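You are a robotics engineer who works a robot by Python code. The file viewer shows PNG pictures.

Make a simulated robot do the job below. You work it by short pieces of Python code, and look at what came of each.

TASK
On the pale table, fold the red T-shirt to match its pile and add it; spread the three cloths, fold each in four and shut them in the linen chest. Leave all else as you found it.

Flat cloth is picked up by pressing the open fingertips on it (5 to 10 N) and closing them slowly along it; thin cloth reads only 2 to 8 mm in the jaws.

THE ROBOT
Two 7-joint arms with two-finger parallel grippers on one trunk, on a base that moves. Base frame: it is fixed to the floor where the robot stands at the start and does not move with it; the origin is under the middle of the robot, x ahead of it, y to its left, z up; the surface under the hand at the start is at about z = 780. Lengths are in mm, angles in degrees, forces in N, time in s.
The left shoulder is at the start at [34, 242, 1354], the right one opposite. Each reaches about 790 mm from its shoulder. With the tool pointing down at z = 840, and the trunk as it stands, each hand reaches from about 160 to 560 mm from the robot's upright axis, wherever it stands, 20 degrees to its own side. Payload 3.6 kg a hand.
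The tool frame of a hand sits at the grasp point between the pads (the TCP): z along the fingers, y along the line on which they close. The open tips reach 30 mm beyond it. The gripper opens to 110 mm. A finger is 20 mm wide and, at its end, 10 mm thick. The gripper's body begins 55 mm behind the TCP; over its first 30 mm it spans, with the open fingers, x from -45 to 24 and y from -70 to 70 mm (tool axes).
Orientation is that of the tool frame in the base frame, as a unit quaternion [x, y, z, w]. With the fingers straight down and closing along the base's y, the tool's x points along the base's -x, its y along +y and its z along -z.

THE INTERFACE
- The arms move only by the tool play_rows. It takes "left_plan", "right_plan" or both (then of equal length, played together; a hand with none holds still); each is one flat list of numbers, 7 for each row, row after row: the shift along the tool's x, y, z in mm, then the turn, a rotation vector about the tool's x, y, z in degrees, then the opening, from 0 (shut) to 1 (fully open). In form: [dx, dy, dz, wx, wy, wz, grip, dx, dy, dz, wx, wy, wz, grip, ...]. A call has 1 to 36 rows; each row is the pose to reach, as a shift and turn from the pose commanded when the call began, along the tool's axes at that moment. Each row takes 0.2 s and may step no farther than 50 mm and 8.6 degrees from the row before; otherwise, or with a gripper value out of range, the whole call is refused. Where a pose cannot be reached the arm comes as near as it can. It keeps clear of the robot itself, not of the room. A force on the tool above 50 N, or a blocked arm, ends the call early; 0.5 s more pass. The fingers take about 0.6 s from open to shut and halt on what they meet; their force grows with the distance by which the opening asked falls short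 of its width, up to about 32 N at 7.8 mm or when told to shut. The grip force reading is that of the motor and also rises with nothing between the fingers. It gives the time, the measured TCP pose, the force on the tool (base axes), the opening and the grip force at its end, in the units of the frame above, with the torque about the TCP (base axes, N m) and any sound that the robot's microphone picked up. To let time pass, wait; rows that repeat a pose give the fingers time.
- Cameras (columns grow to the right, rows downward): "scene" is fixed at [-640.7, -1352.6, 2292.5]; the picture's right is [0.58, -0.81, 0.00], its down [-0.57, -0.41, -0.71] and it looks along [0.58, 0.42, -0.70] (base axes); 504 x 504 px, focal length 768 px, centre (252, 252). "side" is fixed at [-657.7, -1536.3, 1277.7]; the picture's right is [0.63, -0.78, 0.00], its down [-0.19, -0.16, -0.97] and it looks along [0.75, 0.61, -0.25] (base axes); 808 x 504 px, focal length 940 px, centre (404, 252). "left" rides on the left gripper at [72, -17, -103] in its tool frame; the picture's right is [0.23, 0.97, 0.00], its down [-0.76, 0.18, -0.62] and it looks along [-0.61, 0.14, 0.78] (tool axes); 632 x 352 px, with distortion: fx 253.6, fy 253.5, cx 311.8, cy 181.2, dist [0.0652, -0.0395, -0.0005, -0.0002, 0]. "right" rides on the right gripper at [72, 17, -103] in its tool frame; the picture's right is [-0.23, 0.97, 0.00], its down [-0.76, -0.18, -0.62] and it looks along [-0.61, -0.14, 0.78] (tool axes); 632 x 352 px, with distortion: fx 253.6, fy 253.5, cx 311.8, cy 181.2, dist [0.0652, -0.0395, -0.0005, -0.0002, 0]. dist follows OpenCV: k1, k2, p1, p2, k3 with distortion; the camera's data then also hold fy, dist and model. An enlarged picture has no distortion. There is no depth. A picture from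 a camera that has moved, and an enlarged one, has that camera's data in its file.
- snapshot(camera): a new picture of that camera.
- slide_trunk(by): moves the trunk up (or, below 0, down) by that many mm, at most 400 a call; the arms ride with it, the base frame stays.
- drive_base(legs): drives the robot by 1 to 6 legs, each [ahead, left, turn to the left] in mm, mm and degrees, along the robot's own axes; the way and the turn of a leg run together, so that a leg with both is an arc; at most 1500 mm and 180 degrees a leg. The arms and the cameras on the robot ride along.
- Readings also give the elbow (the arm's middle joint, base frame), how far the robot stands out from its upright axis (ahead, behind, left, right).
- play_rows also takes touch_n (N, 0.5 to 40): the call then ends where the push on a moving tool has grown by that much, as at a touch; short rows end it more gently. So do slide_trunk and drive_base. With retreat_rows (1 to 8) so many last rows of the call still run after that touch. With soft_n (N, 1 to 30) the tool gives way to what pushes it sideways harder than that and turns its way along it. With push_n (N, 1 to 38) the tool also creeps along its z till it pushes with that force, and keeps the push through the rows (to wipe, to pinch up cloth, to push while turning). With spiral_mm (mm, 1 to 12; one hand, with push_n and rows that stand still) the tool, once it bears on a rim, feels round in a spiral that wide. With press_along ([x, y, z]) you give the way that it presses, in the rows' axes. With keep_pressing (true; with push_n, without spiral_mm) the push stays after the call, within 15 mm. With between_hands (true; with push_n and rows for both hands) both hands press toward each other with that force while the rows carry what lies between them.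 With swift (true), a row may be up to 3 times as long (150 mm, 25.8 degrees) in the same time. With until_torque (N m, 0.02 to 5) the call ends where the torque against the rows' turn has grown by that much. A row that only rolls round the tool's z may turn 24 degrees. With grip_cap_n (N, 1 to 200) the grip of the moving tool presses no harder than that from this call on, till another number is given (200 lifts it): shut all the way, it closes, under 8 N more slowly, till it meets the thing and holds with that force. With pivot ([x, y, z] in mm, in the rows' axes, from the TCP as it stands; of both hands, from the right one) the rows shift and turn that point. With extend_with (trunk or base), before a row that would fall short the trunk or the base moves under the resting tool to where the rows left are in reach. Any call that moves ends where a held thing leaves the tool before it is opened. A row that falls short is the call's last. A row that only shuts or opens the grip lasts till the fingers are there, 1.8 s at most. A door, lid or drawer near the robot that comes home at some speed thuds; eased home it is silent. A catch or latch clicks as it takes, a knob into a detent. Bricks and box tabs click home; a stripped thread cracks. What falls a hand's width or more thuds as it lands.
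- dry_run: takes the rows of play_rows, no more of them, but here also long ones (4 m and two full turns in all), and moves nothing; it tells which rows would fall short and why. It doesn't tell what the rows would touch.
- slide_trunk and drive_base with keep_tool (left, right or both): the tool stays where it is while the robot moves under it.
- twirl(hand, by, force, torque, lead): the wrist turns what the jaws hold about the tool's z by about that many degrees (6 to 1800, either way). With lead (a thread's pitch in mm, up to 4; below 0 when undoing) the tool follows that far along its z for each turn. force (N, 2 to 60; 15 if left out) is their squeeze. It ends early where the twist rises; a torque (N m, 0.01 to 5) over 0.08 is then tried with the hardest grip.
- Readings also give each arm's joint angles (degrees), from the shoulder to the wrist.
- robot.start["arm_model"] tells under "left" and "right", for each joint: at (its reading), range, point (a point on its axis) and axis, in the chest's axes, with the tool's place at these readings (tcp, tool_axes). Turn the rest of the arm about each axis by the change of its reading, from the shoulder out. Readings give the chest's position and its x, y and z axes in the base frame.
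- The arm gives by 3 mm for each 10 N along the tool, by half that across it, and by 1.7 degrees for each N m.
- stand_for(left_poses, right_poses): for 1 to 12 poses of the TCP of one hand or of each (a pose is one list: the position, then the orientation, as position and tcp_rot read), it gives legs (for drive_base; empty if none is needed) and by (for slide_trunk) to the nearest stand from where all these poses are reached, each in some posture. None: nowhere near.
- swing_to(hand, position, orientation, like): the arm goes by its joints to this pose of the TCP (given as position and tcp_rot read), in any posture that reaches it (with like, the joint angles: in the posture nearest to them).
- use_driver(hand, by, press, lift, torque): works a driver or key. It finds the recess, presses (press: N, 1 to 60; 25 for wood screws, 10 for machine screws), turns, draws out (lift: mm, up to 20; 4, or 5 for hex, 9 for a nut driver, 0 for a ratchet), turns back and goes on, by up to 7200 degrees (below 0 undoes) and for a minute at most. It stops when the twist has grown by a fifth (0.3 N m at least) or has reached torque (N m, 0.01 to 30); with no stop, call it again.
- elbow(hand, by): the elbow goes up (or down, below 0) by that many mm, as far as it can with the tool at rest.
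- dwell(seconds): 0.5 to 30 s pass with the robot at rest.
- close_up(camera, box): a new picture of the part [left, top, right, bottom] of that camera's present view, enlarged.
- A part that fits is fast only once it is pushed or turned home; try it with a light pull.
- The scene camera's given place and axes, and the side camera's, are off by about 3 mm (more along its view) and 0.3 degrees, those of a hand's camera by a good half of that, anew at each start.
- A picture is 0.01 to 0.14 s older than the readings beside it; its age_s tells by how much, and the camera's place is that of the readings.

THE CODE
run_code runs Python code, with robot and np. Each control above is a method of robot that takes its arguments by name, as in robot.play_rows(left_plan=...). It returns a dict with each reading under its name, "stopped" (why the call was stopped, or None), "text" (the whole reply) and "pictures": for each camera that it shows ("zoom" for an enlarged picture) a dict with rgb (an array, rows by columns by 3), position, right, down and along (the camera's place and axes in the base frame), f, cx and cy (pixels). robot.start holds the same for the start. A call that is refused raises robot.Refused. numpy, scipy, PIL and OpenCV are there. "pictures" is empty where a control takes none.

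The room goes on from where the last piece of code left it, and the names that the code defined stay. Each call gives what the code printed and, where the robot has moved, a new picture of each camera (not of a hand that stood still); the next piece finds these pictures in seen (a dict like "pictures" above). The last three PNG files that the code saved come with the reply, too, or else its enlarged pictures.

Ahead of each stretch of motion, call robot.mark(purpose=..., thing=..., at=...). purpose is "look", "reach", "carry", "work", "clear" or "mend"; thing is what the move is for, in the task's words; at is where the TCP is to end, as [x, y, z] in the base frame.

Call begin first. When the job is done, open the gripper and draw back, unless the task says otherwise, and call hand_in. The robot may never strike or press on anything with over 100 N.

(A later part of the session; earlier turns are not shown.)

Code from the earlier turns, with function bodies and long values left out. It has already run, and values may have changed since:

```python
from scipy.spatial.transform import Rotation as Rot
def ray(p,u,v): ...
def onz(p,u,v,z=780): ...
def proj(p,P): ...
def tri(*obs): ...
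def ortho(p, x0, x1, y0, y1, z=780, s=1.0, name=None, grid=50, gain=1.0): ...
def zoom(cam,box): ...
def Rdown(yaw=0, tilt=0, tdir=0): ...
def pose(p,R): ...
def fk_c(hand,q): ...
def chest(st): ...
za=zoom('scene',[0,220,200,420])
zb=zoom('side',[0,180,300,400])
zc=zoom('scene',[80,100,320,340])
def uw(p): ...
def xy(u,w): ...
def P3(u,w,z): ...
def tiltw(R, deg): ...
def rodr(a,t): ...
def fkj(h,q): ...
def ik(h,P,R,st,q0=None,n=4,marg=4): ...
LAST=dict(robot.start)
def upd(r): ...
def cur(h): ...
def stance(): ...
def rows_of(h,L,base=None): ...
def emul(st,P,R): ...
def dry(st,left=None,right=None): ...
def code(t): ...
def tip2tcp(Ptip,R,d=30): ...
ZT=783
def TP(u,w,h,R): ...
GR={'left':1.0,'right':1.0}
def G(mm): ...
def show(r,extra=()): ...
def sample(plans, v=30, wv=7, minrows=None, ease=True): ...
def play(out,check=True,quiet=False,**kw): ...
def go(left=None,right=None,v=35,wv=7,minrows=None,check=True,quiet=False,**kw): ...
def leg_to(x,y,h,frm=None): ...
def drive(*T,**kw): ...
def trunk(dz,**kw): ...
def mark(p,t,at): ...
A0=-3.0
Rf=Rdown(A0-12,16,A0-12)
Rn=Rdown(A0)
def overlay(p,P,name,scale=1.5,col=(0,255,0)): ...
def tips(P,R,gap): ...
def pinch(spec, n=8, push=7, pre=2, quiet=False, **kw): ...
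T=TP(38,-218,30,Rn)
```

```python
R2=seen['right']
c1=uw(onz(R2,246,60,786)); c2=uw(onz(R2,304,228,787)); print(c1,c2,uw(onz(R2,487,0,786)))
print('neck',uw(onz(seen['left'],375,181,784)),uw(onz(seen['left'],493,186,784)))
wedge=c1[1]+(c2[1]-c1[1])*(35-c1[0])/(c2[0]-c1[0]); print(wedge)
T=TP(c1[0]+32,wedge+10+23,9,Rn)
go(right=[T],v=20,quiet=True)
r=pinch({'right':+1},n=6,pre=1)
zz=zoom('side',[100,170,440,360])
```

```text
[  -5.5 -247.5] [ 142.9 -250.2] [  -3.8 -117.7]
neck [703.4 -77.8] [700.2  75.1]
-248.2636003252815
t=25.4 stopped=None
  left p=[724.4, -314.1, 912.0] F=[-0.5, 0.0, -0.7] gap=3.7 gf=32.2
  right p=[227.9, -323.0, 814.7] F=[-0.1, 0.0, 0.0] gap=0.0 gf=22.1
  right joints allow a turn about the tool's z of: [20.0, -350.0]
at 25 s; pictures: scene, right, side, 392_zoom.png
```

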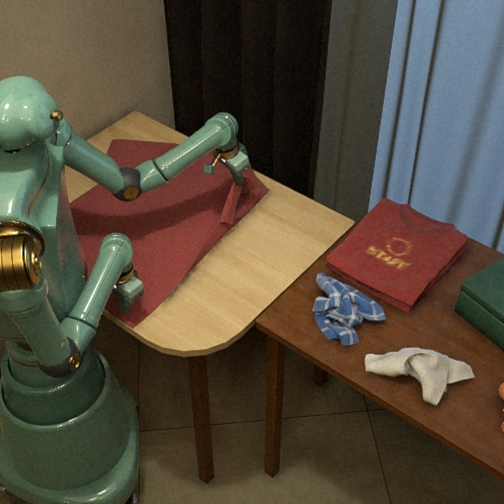

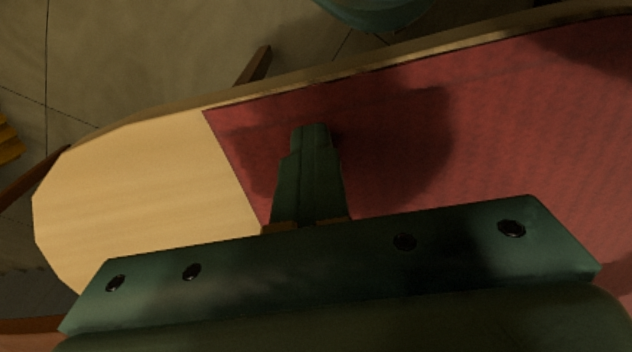

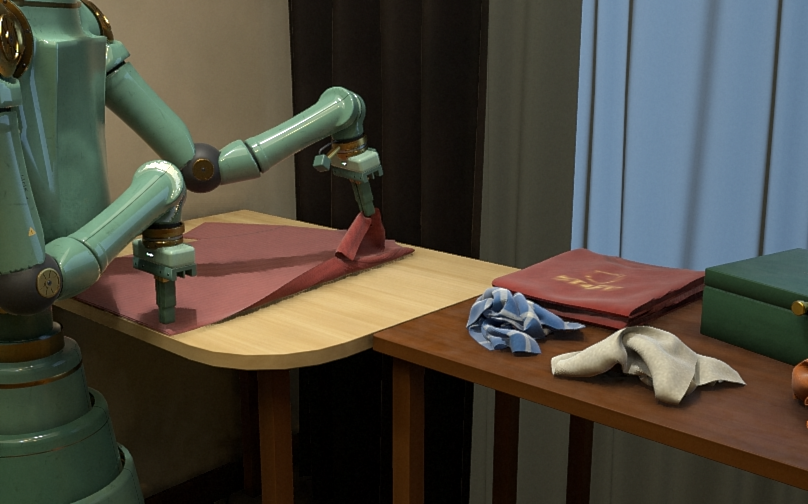

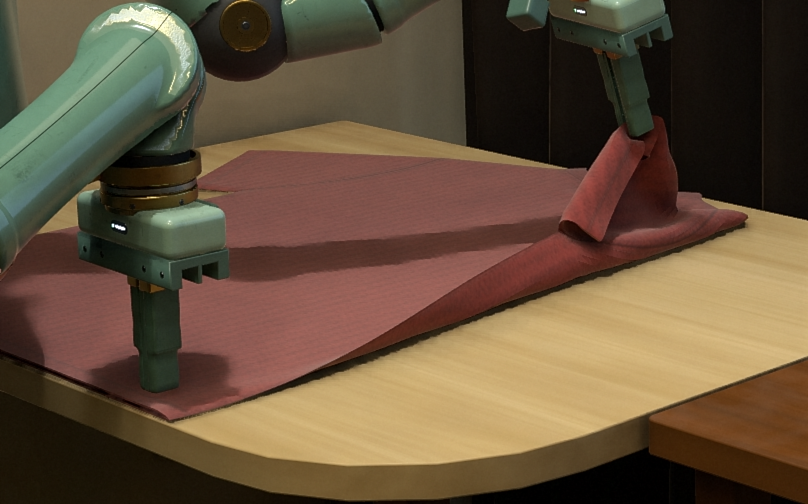

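```python
def press(hs,push=7,n=3,tries=4,**kw):
    for t in range(tries):
        r=upd(robot.play_rows(**{h+'_plan':[0,0,0,0,0,0,float(GR[h])]*n for h in hs},push_n=push,**kw))
        F=[np.linalg.norm(r[h+'_wrist_force']) for h in hs]
        print('press',[(h,r[h+'_position'][2],r[h+'_wrist_force']) for h in hs],r['time'])
        if min(F)>0.6*push or r['stopped']: break
    return r
mark('mend','red T-shirt, right hem corner',T[0])
T=TP(c1[0]+32,wedge+10+23,7,Rn)
go(right=[(cur('right')[0]+[0,0,6],Rn,0.1),(*T,G(46))],v=12,minrows=[1,2],quiet=True)
press(['right'],n=4)
r=pinch({'right':+1},n=6,pre=0)
```

```text
press [('right', 812.3, [-1.6, -0.6, 6.7])] 28.1
t=29.7 stopped=None
  left p=[724.4, -314.2, 912.0] F=[-0.2, -0.4, -0.8] gap=3.7 gf=32.2
  right p=[229.1, -323.8, 812.4] F=[0.3, -1.9, 6.8] gap=8.5 gf=3.4
  right joints allow a turn about the tool's z of: [20.0, -350.0]
at 30 s; pictures: scene, right, side
```

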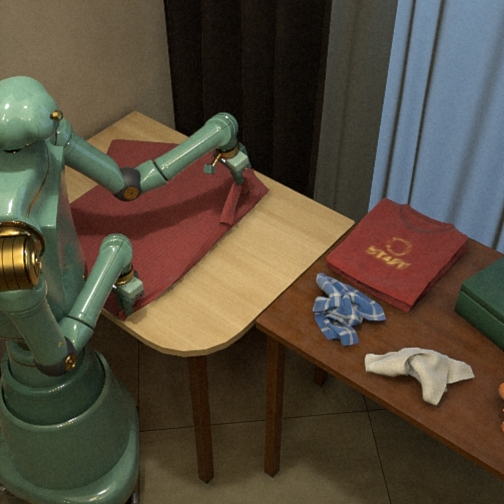

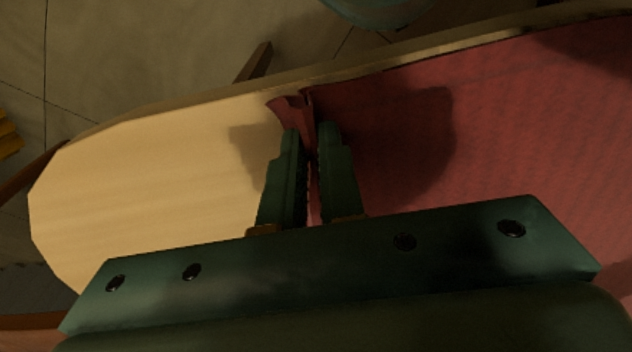

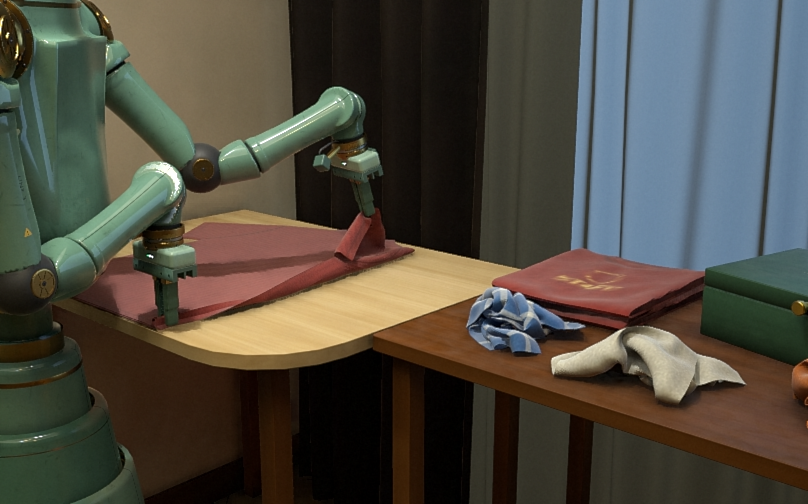

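```python
def tipuw(h):
    p,R=cur(h); t=p+R.apply([0,0,30]); return np.r_[uw(t),t[2]-ZT]
un=tipuw('right')[0]; print(tipuw('right'),tipuw('left'))
mark('work','red T-shirt, right side fold',TP(un,-80,10,Rn)[0])
go(left=[cur('left'),TP(531,-135,118,Rf),TP(531,-105,122,Rf)],right=[cur('right'),TP(un,-192,25,Rn),TP(un,-182,40,Rn)],v=20,minrows=[2,1,1])
drive((60,-82,-45.5))
print(tipuw('right'),tipuw('left'))
zz=zoom('side',[100,170,440,360])
```

```text
[  27.6 -195.    -0.6] [ 529.7 -161.   100.2]
DRY: right hand would fall short: row 7 (row 7: the arm would meet the robot's body; short by 6.0 mm and 0.0 degrees; the last pose is in reach with the trunk moved by 50.0 mm; with extend_with the robot looks for a place from which the rows are in reach)
Traceback (most recent call last):
  File "code24", line 6, in <module>
    go(left=[cur('left'),TP(531,-135,118,Rf),TP(531,-105,122,Rf)],right=[cur('right'),TP(un,-192,25,Rn),TP(un,-182,40,Rn)],v=20,minrows=[2,1,1])
    ~~^^^^^^^^^^^^^^^^^^^^^^^^^^^^^^^^^^^^^^^^^^^^^^^^^^^^^^^^^^^^^^^^^^^^^^^^^^^^^^^^^^^^^^^^^^^^^^^^^^^^^^^^^^^^^^^^^^^^^^^^^^^^^^^^^^^^^^^^^^
  File "code14", line 62, in go
    return play(sample(pl,v,wv,minrows),check,quiet,**kw)
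  File "code14", line 53, in play
    if 'fall short' in t: print('DRY:',t); raise RuntimeError('would fall short')
                                           ^^^^^^^^^^^^^^^^^^^^^^^^^^^^^^^^^^^^^^
RuntimeError: would fall short
at 30 s; pictures: scene, side
```

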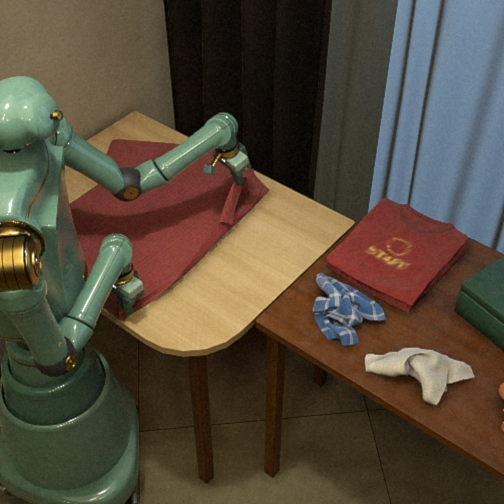

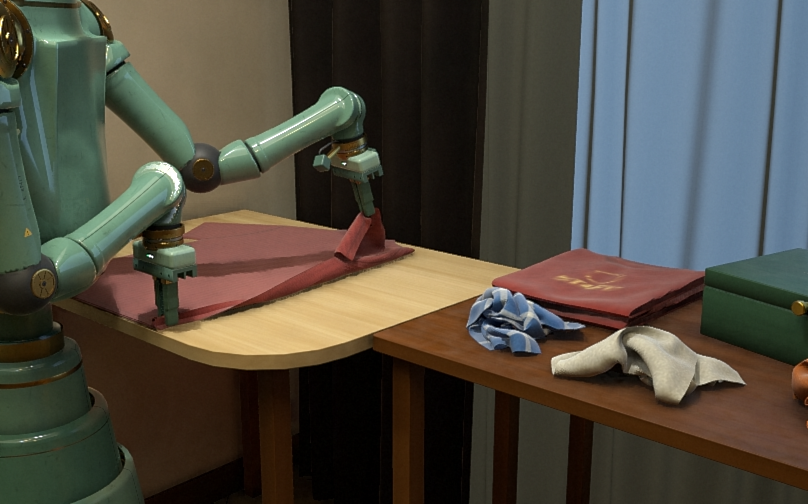

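```python
go(left=[cur('left'),TP(531,-140,115,Rf),TP(531,-115,120,Rf)],right=[cur('right'),TP(un,-195,22,Rn),TP(un,-194,36,Rn)],v=20,minrows=[2,1,1])
drive((67.5,-67,-47.6))
print(tipuw('right'),tipuw('left'))
zz=zoom('side',[100,170,440,360])
```

```text
t=31.4 stopped=None
  left p=[728.5, -267.9, 931.9] F=[-0.4, -0.1, -0.6] gap=3.7 gf=31.8
  right p=[229.0, -322.4, 846.3] F=[0.4, 0.1, -0.1] gap=3.3 gf=22.9
  left joints allow a turn about the tool's z of: [260.0, -200.0] | right joints allow a turn about the tool's z of: [10.0, -310.0]
base [66.7, -65.9, -47.5] stopped None [560.0, 320.0, 470.0, 310.0]
[ 26.9 -93.7  33.2] [530.9 -15.3 120. ]
at 33 s; pictures: scene, right, left, side, 404_zoom.png
```

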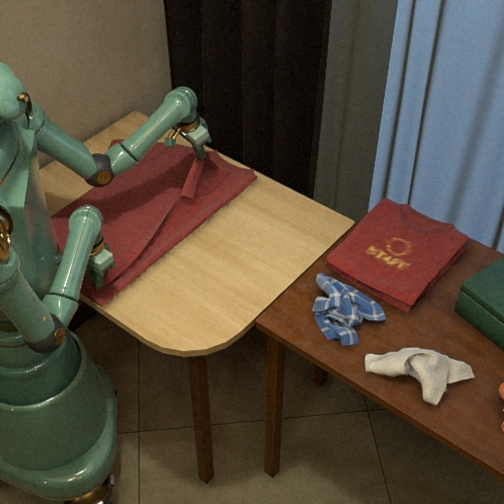

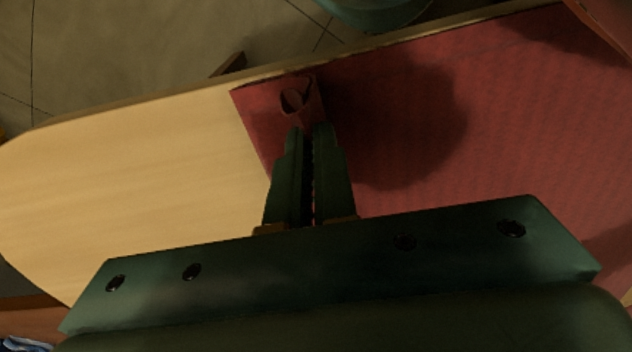

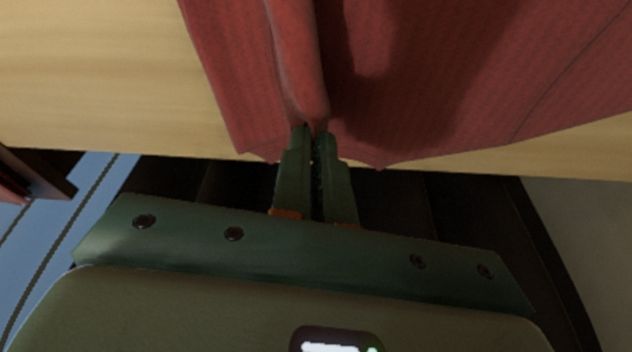

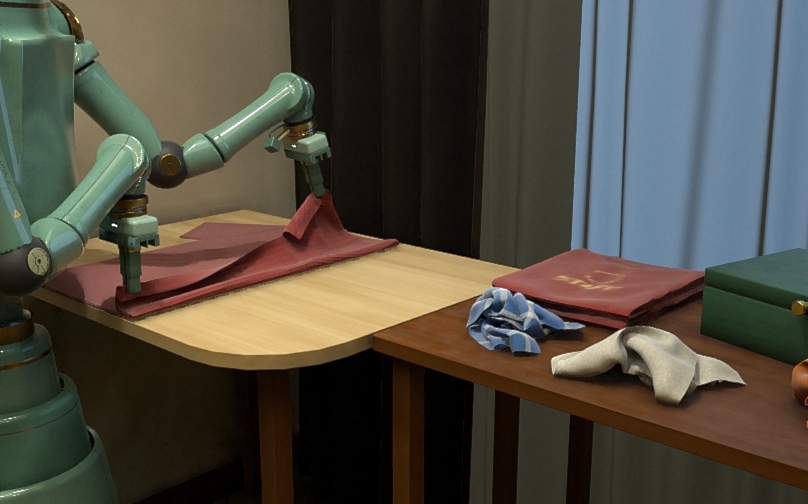

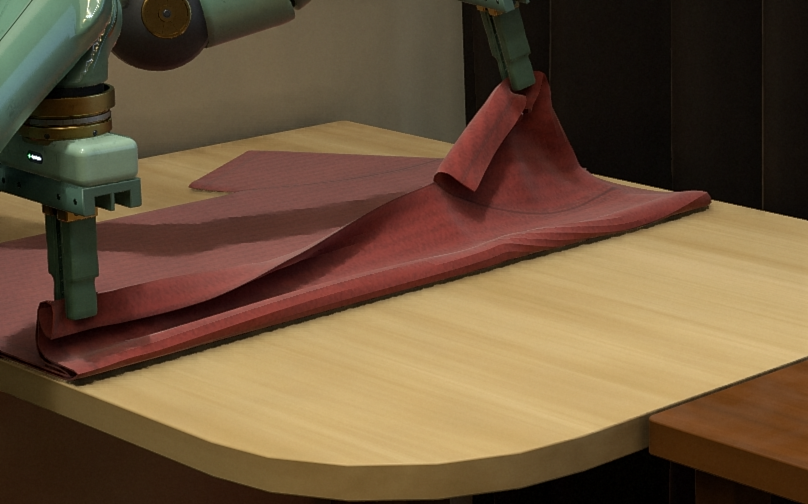

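```python
print('near',uw(onz(seen['right'],229,91,786)),uw(onz(seen['right'],268,197,786)))
print('far',uw(onz(seen['left'],238,153,786)),uw(onz(seen['left'],178,0,786)),'neckL',uw(onz(seen['left'],381,169,784)),'shL',uw(onz(seen['left'],511,142,784)))
print('scene',uw(onz(seen['scene'],101,306,784)),uw(onz(seen['scene'],257,175,784)))
print('side',uw(onz(zz,76,382,783)),uw(onz(zz,400,285,783)),uw(onz(zz,710,206,783)))
ortho(seen['scene'],150,1000,-650,350,z=785,s=0.9,name='a.png')
```

```text
near [  -2.3 -141.8] [  89.1 -147.4]
far [ 681.3 -120.7] [ 506.7 -127.9] neckL [699.7  75.7] shL [637.6 209.6]
scene [   9.2 -123.5] [ 691.7 -103.1]
side [   6.4 -122.2] [318.2 -99.6] [ 681.1 -106.9]
at 33 s; pictures: a.png
```

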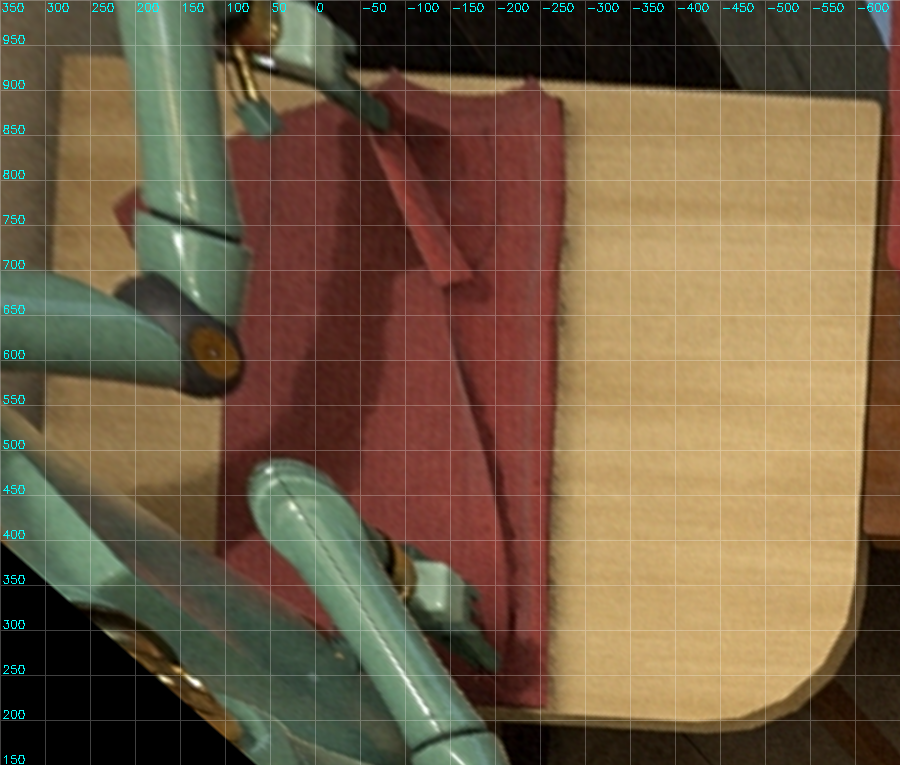

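```python
zs=zoom('scene',[80,150,280,320])
def tuw(*o):
    X,r=tri(*o); return np.r_[uw(X),X[2]].round(1),r
print(tuw((seen['right'],229,91),(zz,74,378)))
print(tuw((seen['left'],238,153),(zz,710,199)))
print(tuw((seen['left'],381,169),(zc,286,105)),tuw((seen['left'],271,163),(zc,363,144)))
```

```text
(array([  -4.5, -139. ,  792.6]), array([0.5, 0.5]))
(array([ 671.4, -116.4,  793.6]), array([0.8, 0.8]))
(array([706.2,  78. , 783.1]), array([3.5, 3.5])) (array([700.9, -77.9, 787.7]), array([3.1, 3.1]))
at 34 s; pictures: 406_zoom.png
```

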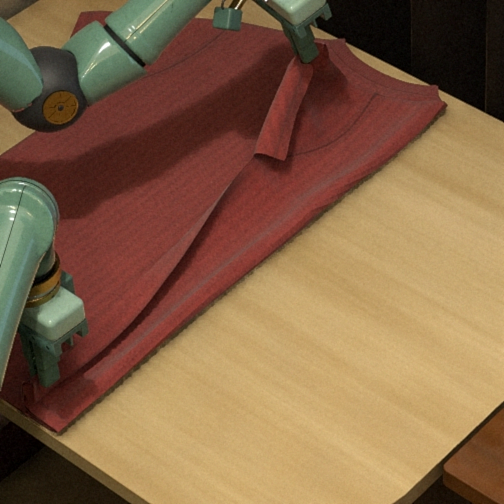

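```python
mark('mend','red T-shirt, right side fold',TP(531,-165,185,Rf)[0])
go(left=[TP(531,-85,170,Rf),TP(531,-165,182,Rf)],v=30)
zz=zoom('side',[100,150,440,360])
```

```text
t=36.6 stopped=None
  left p=[725.3, -318.5, 994.1] F=[-0.4, 0.1, -0.7] gap=3.7 gf=32.0
  right p=[234.1, -223.6, 846.3] F=[0.4, -0.1, 0.1] gap=3.3 gf=22.9
  left joints allow a turn about the tool's z of: [260.0, -140.0]
at 37 s; pictures: scene, left, side, 409_zoom.png
```

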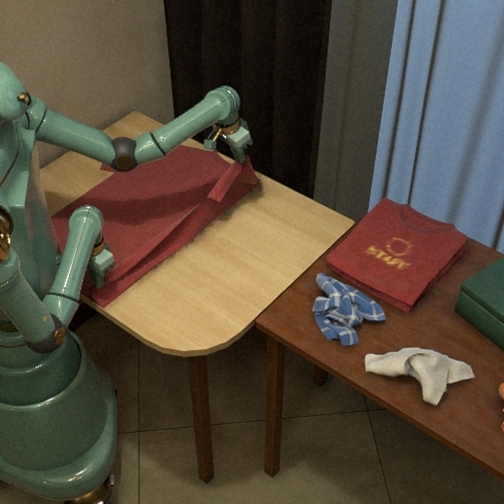

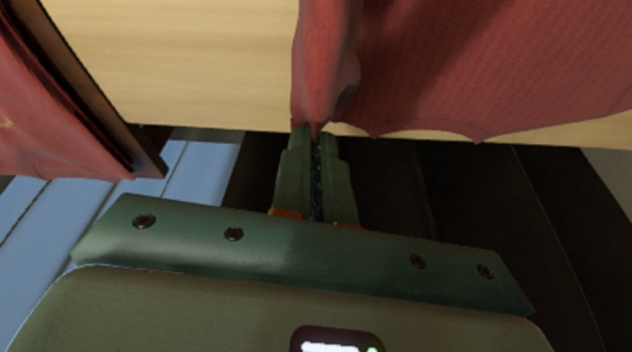

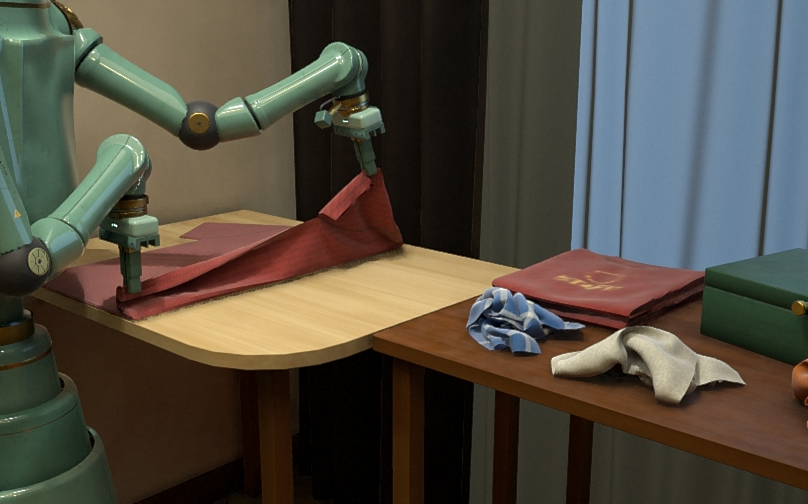

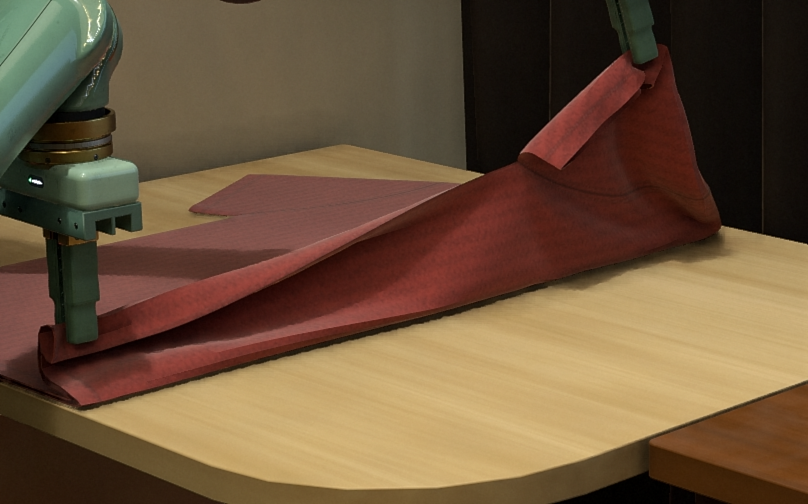

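```python
mark('work','red T-shirt, right side fold',TP(531,28,14,Rf)[0])
Rf2=tiltw(Rdown(A0,10,A0),-25)
go(left=[TP(531,-150,160,Rf),TP(531,-100,128,Rf),TP(531,-40,74,tiltw(Rdown(A0-5,12,A0),-12)),TP(531,28,14,Rf2)],
   right=[cur('right'),TP(un,-94,31,Rn),TP(un,-92,22,Rn),TP(un,-86,12,Rn)],v=26)
zz=zoom('side',[100,150,440,360])
```

```text
t=39.4 stopped=None
  left p=[740.1, -113.5, 824.6] F=[-0.1, -0.9, 1.7] gap=3.3 gf=32.2
  right p=[234.8, -215.2, 825.1] F=[0.0, -0.1, 0.6] gap=3.3 gf=22.7
  left joints allow a turn about the tool's z of: [230.0, -220.0] | right joints allow a turn about the tool's z of: [0.0, -350.0]
at 39 s; pictures: scene, right, left, side, 413_zoom.png
```

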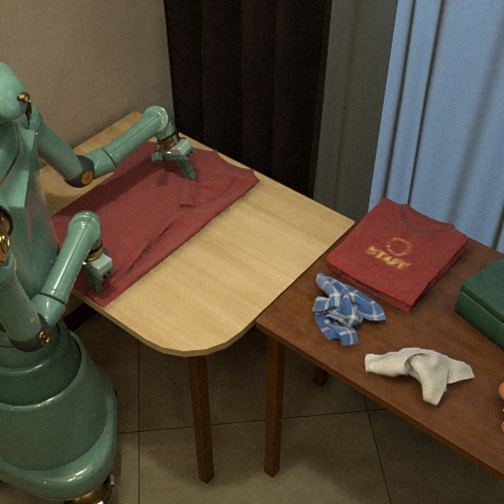

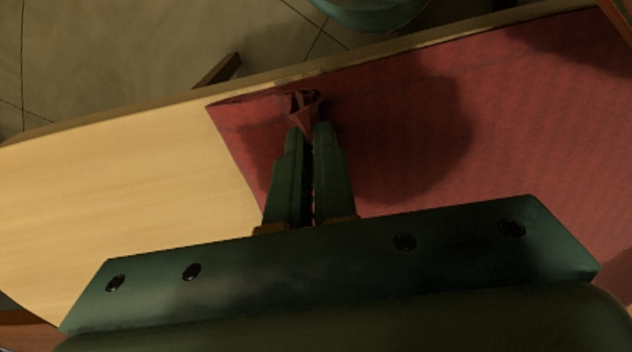

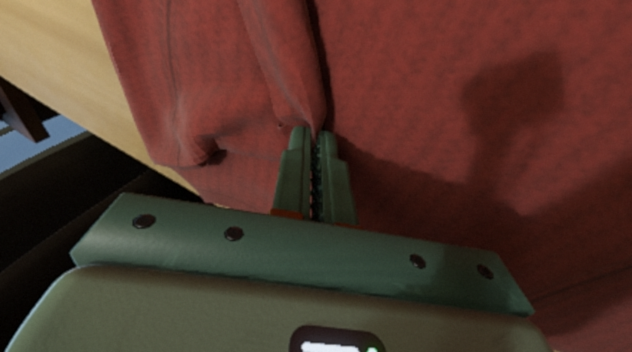

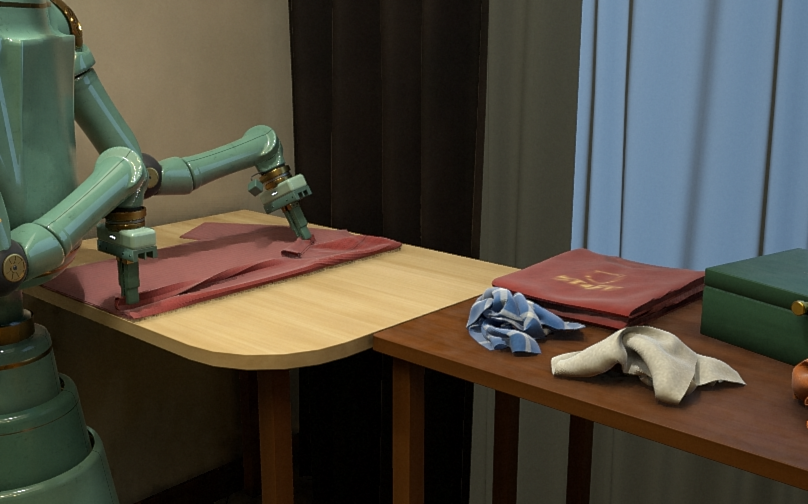

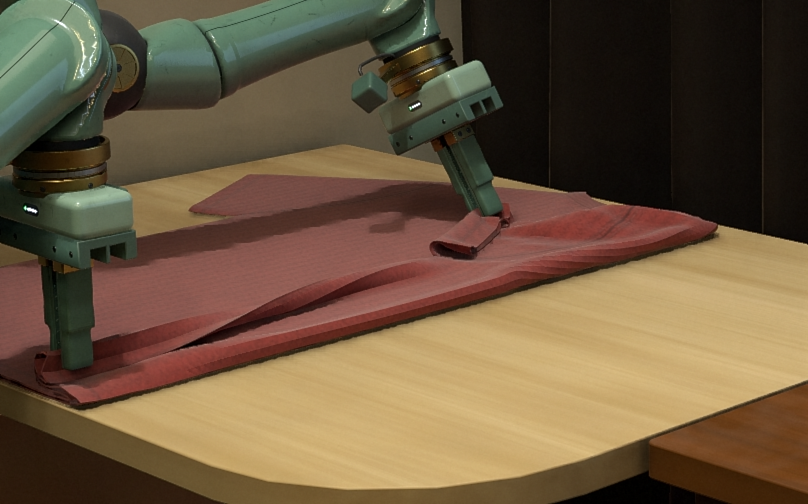

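```python
print(tuw((seen['right'],205,106),(zz,76,404)))
print(tuw((seen['left'],155,164),(zz,717,226)))
print(uw(onz(seen['left'],94,0,790)),uw(onz(seen['left'],125,100,790)),uw(onz(seen['right'],263,219,790)))
zs=zoom('scene',[80,140,280,320])
```

```text
(array([  -3.8, -139.6,  790.8]), array([0.2, 0.2]))
(array([ 664.4, -130.7,  793.7]), array([0.1, 0.1]))
[ 519.3 -145.2] [ 597.6 -148.8] [  90.6 -139.9]
at 39 s; pictures: 415_zoom.png
```

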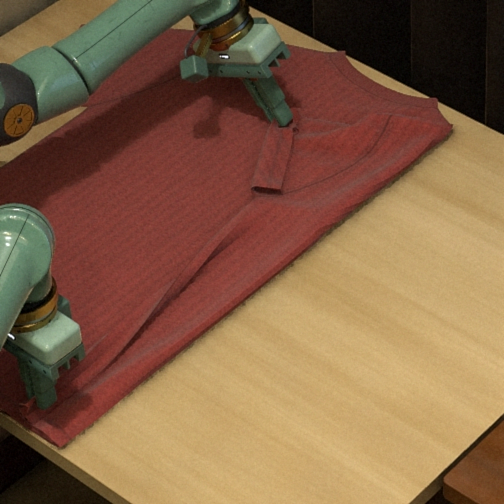

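```python
Rn2=Rdown(A0-10)
Lp=[(*TP(529,38,15,Rf2),0),(*TP(529,58,22,Rf2),G(44)),(*TP(529,85,34,Rf2),G(46)),(*TP(529,105,70,Rf2),G(46))]
Rp=[(*TP(un,-79,12,Rn2),0),(*TP(un,-70,14,Rn2),G(24)),(*TP(un,-66,18,Rn2),G(24)),(*TP(un,-66,22,Rn2),G(24))]
print(dry(None,Lp,Rp))
```

```text
right hand would fall short: row 3, 4 (row 3: the arm would meet the robot's body; short by 4.0 mm and 0.0 degrees; the last pose is in reach with the trunk moved by 50.0 mm; with extend_with the robot looks for a place from which the rows are in reach)
at 39 s; pictures: scene, side
```

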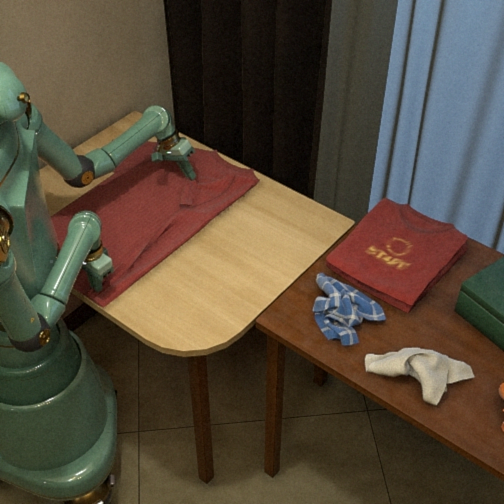

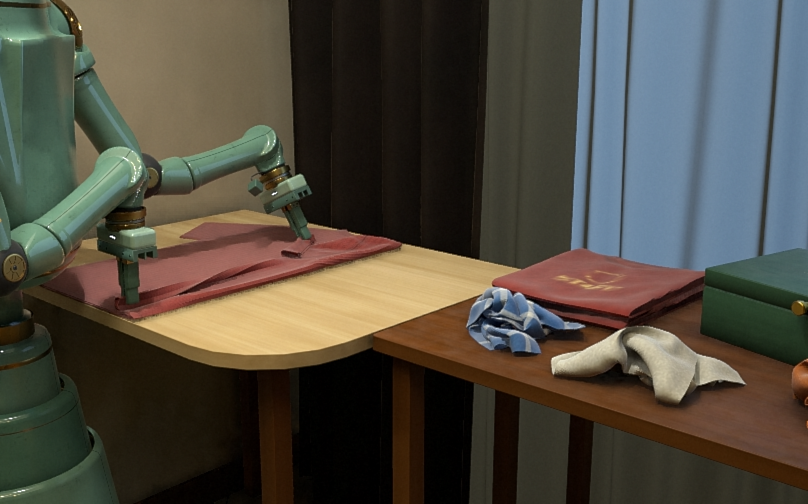

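```python
print('wall',onz(za,135,322,0),onz(za,245,233,0))
mark('clear','red T-shirt',TP(529,105,70,Rf2)[0])
Lp=[(*TP(529,38,15,Rf2),0),(*TP(529,48,19,Rf2),G(24)),(*TP(529,52,21,Rf2),G(24))]
Rp=[(*TP(un,-79,12,Rn2),0),(*TP(un,-71,14,Rn2),G(24)),(*TP(un,-70,15,Rn2),G(24))]
go(left=Lp,right=Rp,v=15,minrows=[1,2,1],ease=None) if False else go(left=Lp,right=Rp,v=15,minrows=[1,2,1])
drive((68,-26,-47.5))
trunk(-30)
zz=zoom('side',[100,150,440,360])
```

```text
wall [400.9 319.5   0. ] [625.8 309.1   0. ]
t=41.8 stopped=None
  left p=[738.2, -91.3, 830.9] F=[0.0, -0.4, 1.3] gap=24.1 gf=0.0
  right p=[235.6, -198.1, 828.1] F=[0.0, -0.1, 0.0] gap=23.7 gf=0.1
  left joints allow a turn about the tool's z of: [230.0, -220.0] | right joints allow a turn about the tool's z of: [0.0, -40.0]
base [66.0, -26.3, -47.6] stopped None [500.0, 320.0, 560.0, 300.0]
trunk (66.0, -26.5, -47.6, -29.90000000000009) None
at 45 s; pictures: scene, right, left, side, 422_zoom.png
```

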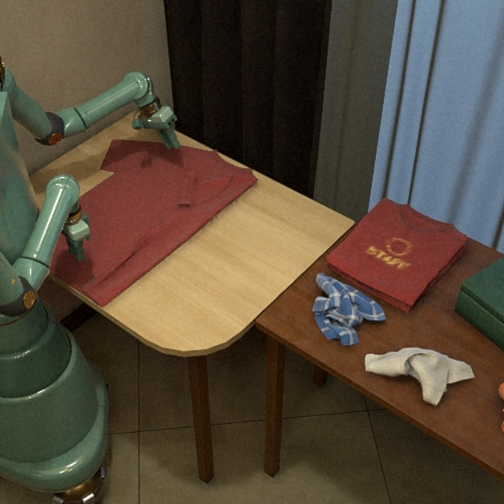

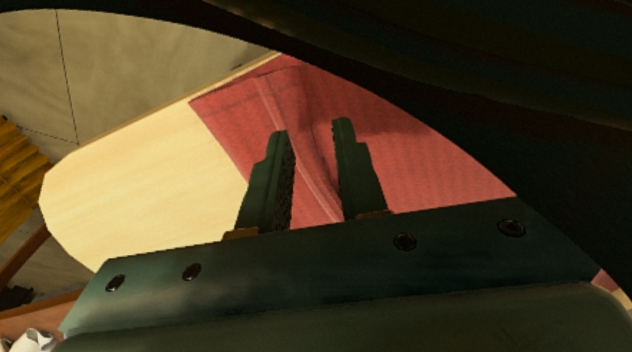

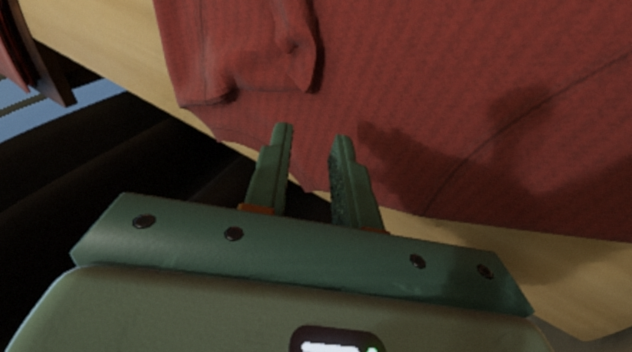

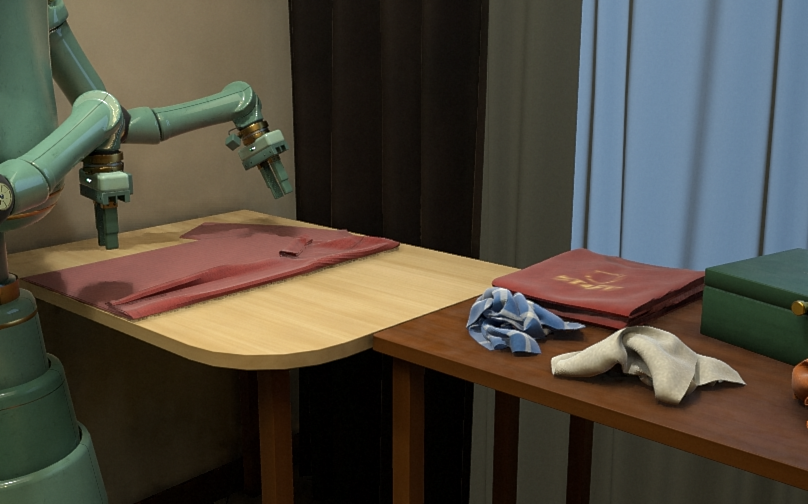

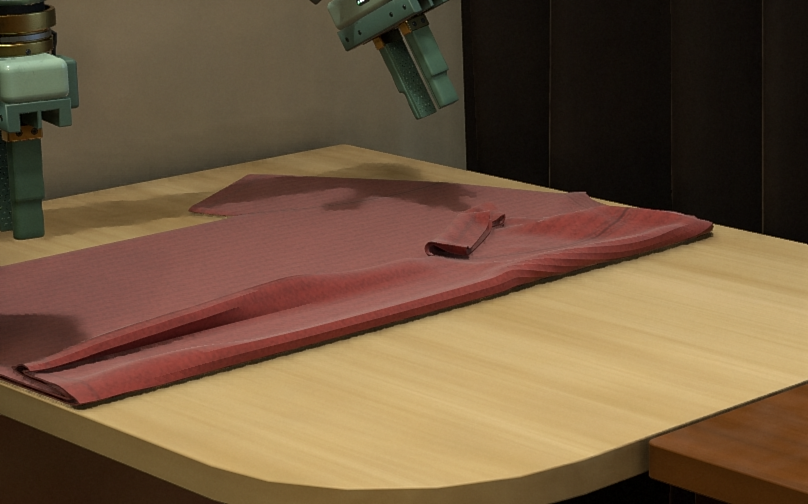

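```python
zs=zoom('scene',[10,110,280,330])
ortho(zs,150,1000,-450,350,z=788,s=1.1,name='a.png',gain=1.3)
print(LAST['left_elbow'],LAST['right_elbow'],LAST['chest position'],LAST['chest axes'],LAST['left_joint angles'],LAST['right_joint angles'])
print(cur('left')[0],cur('right')[0])
```

```text
[436.0, 117.0, 1056.0] [-24.1, -247.9, 1018.0] [82.0, -39.2, 1325.0] [[0.6748, -0.7361, -0.0529], [0.7371, 0.6758, -0.0002], [0.0359, -0.0389, 0.9986]] [19.2, 21.2, 25.7, 77.4, 63.5, -101.5, 50.1] [12.4, 0.6, -64.4, 109.4, 128.5, 148.5, 152.8]
[740.4 -50.6 915. ] [ 238.1 -157.8  912.5]
at 45 s; pictures: a.png
```

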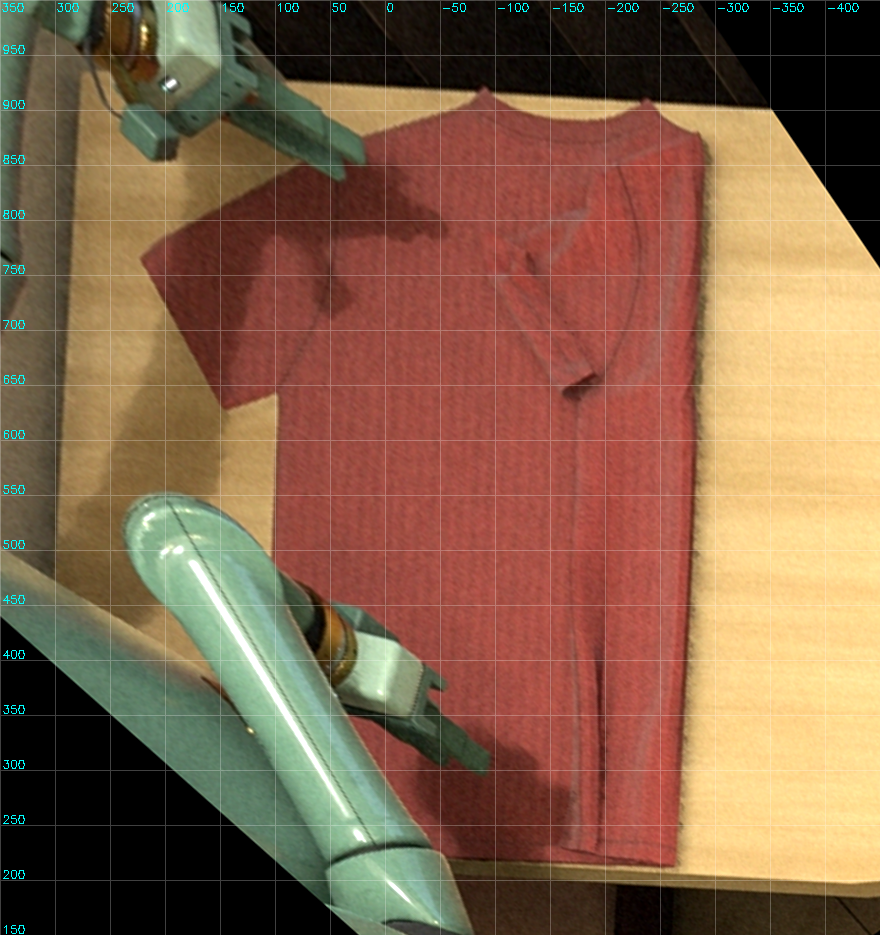

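```python
def rel(x,y,z,R,st=None):
    st=st or stance(); Rz=Rot.from_euler('z',st[2],degrees=True)
    return Rz.apply([x,y,0])+[st[0],st[1],z], Rz*R
def torel(st,P,R):
    Rz=Rot.from_euler('z',st[2],degrees=True); return Rz.inv().apply(np.array(P)-[st[0],st[1],0]),Rz.inv()*R
C=(75,12,45,-115)
Rf=Rdown(A0,18,A0); Rn=Rdown(A0)
Ft=TP(528,352,30+85,Rf); pr,Rr=torel(C,*Ft); print(pr)
Lp=[(*rel(400,250,925,Rdown(0)),G(34)),(*rel(275,10,925,Rdown(-48)),G(34))]
Rp=[(*rel(380,-200,925,Rdown(10)),G(34)),(*rel(pr[0],pr[1],pr[2],Rr),G(34))]
print(dry(None,Lp,Rp))
print(dry(C,[TP(27,330,40,Rn)],[TP(528,352,30,Rf),TP(528,352,0,Rf)]))
print('leg',tri((za,45,190),(zb,40,330)))
```

```text
[ 606.8 -345.6  926.5]
right hand would fall short: row 2 (row 2: joint 7 at its end (1 is at the shoulder); short by 17.0 mm and 4.0 degrees; another posture of the arm reaches the last pose; with extend_with the robot looks for a place from which the rows are in reach)
REFUSED give rows for one hand, or as many for the one as for the other
leg (array([135.4, -13.2, 744.6]), array([2.4, 2.4]))
at 45 s; pictures: scene, side
```

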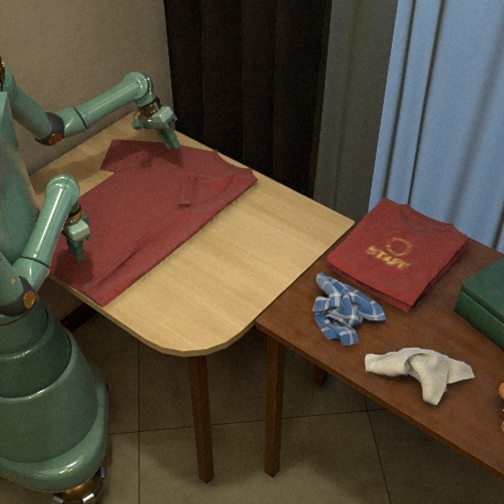

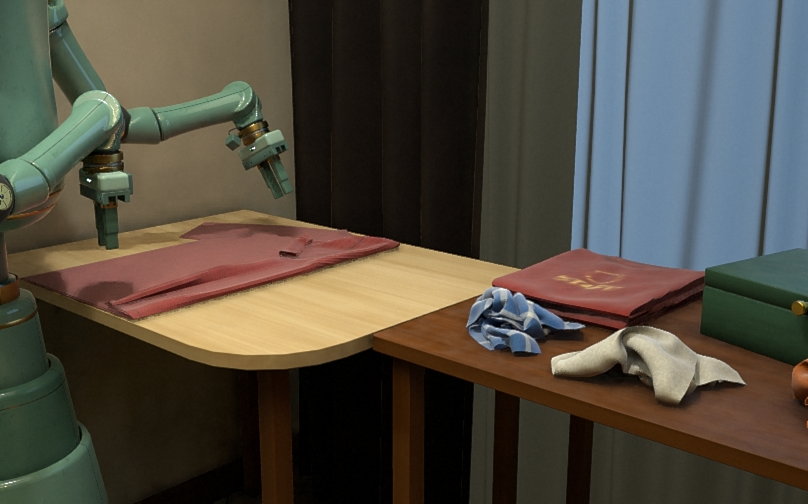

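```python
Rf=Rdown(A0+180,18,A0)
Ft=TP(528,352,30+85,Rf); pr,Rr=torel(C,*Ft)
Lp=[(*rel(400,250,925,Rdown(0)),G(34)),(*rel(275,10,925,Rdown(-48)),G(34))]
Rp=[(*rel(380,-200,925,Rdown(80)),G(34)),(*rel(pr[0]-15,pr[1]+10,pr[2]+10,Rr),G(34))]
print(dry(None,Lp,Rp))
mark('reach','red T-shirt, left sleeve',TP(528,352,0,Rf)[0])
go(left=Lp,right=Rp,v=42,wv=7.5)
print(LAST['left_elbow'],LAST['right_elbow'],LAST['stands out'],torel(stance(),LAST['left_elbow'],Rn)[0],torel(stance(),LAST['right_elbow'],Rn)[0])
```

```text
every row is in reach
t=48.4 stopped=None
  left p=[257.7, -222.9, 925.7] F=[-0.1, 0.0, -0.2] gap=34.0 gf=0.1
  right p=[216.6, -690.0, 937.0] F=[-0.4, -0.4, -0.3] gap=32.9 gf=0.0
  left joints allow a turn about the tool's z of: [250.0, 0.0] | right joints allow a turn about the tool's z of: [170.0, -200.0]
[284.1, 48.1, 1017.2] [37.1, -408.9, 1107.9] [630.0, 320.0, 300.0, 400.0] [  92.   211.4 1017.2] [ 262.9 -279.2 1107.9]
at 48 s; pictures: scene, right, left, side
```

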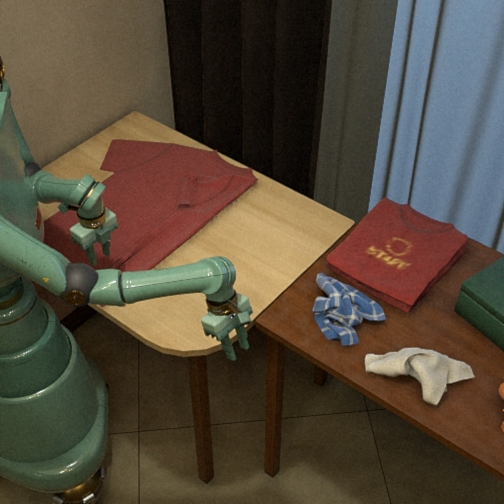

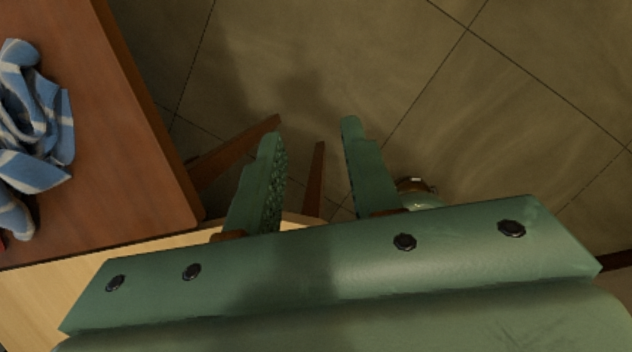

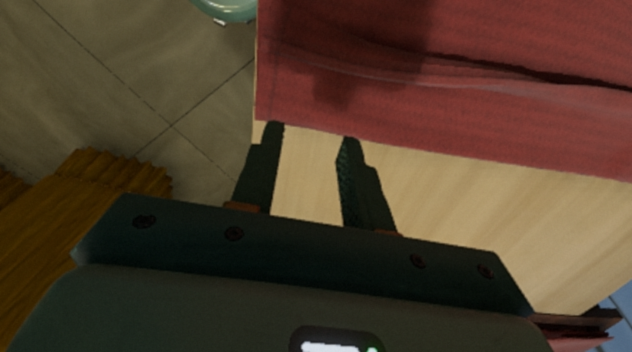

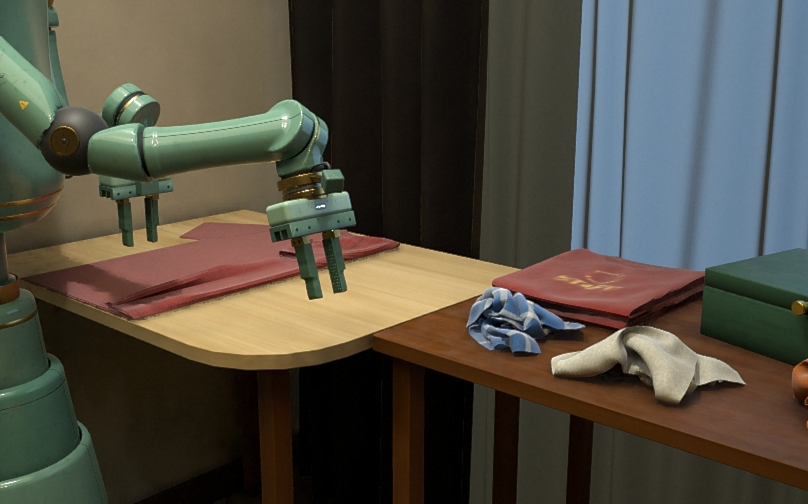

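```python
drive(C[:3])
trunk(-115)
print(tipuw('right'),tipuw('left'),LAST['left_elbow'])
```

```text
base [77.7, 14.7, 46.4] stopped None [630.0, 320.0, 310.0, 400.0]
trunk (77.7, 14.7, 46.4, -115.0) None
[510.2 359.7  41.3] [ 32.6 345.2  27.9] [-7.9, 236.0, 929.0]
at 55 s; pictures: scene, right, left, side
```

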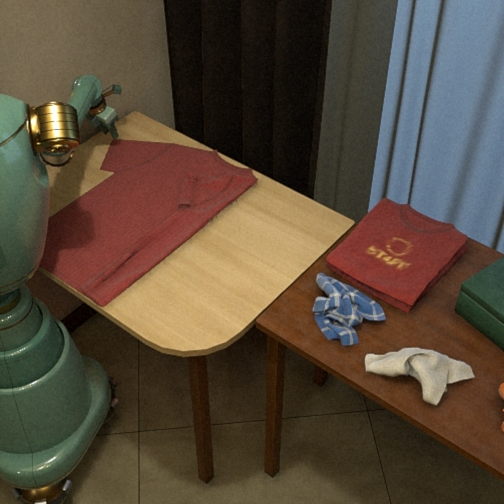

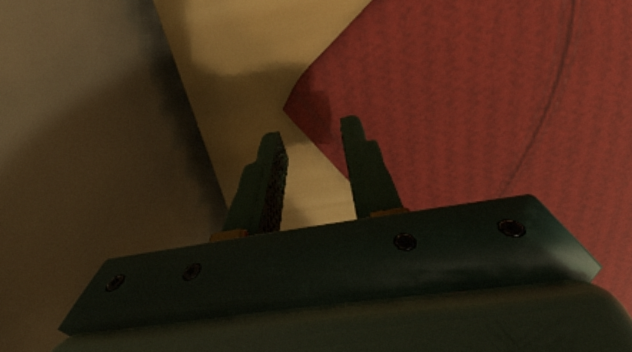

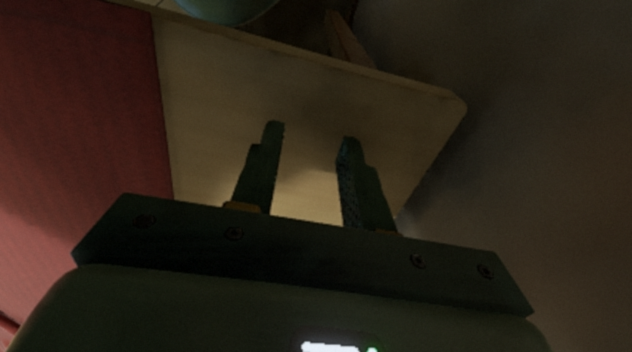

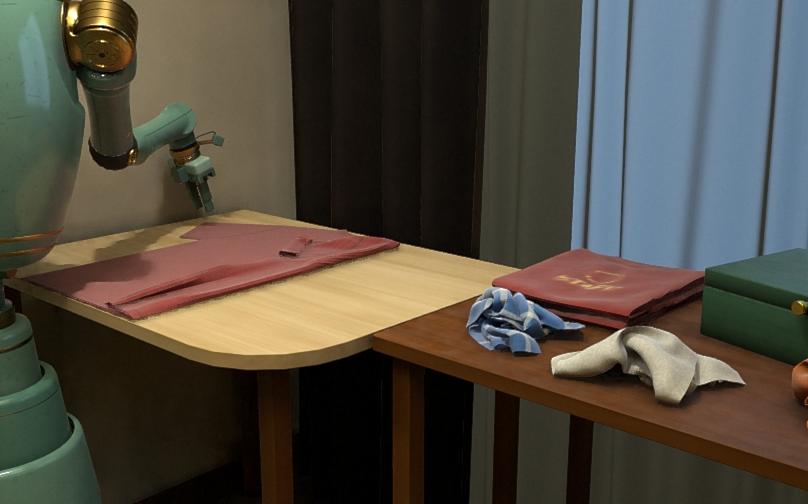

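```python
print(tuw((seen['right'],283,108),(zc,68,83)), uw(onz(seen['right'],283,108,786)))
print('hem',uw(onz(seen['left'],150,12,786)),uw(onz(seen['left'],174,199,786)))
tp=uw(onz(seen['right'],283,108,786))
T=TP(tp[0]+1,tp[1]-8-17-4,7,Rf)
overlay(seen['right'],tips(*TP(tp[0]+1,tp[1]-29,0,Rf),34),'a.png',1.5)
go(right=[T],v=20,quiet=True)
pa=[float(a) for a in Rf.inv().apply([0,0,-1])]
press(['right'],n=3,press_along=pa)
r=pinch({'right':+1},n=5,pre=0,press_along=pa)
```

```text
(array([530.5, 376.8, 792.9]), array([2.1, 2.1])) [528.7 379.7]
hem [ -3.6 250.3] [130.  251.8]
press [('right', 817.6, [0.5, -0.5, 6.6])] 57.0
t=58.4 stopped=None
  left p=[262.4, 215.9, 840.2] F=[0.1, 0.0, 0.0] gap=34.0 gf=0.1
  right p=[750.0, 182.5, 817.5] F=[0.4, 1.5, 6.4] gap=1.9 gf=32.1
  right joints allow a turn about the tool's z of: [170.0, -200.0]
at 58 s; pictures: scene, right, side, a.png
```

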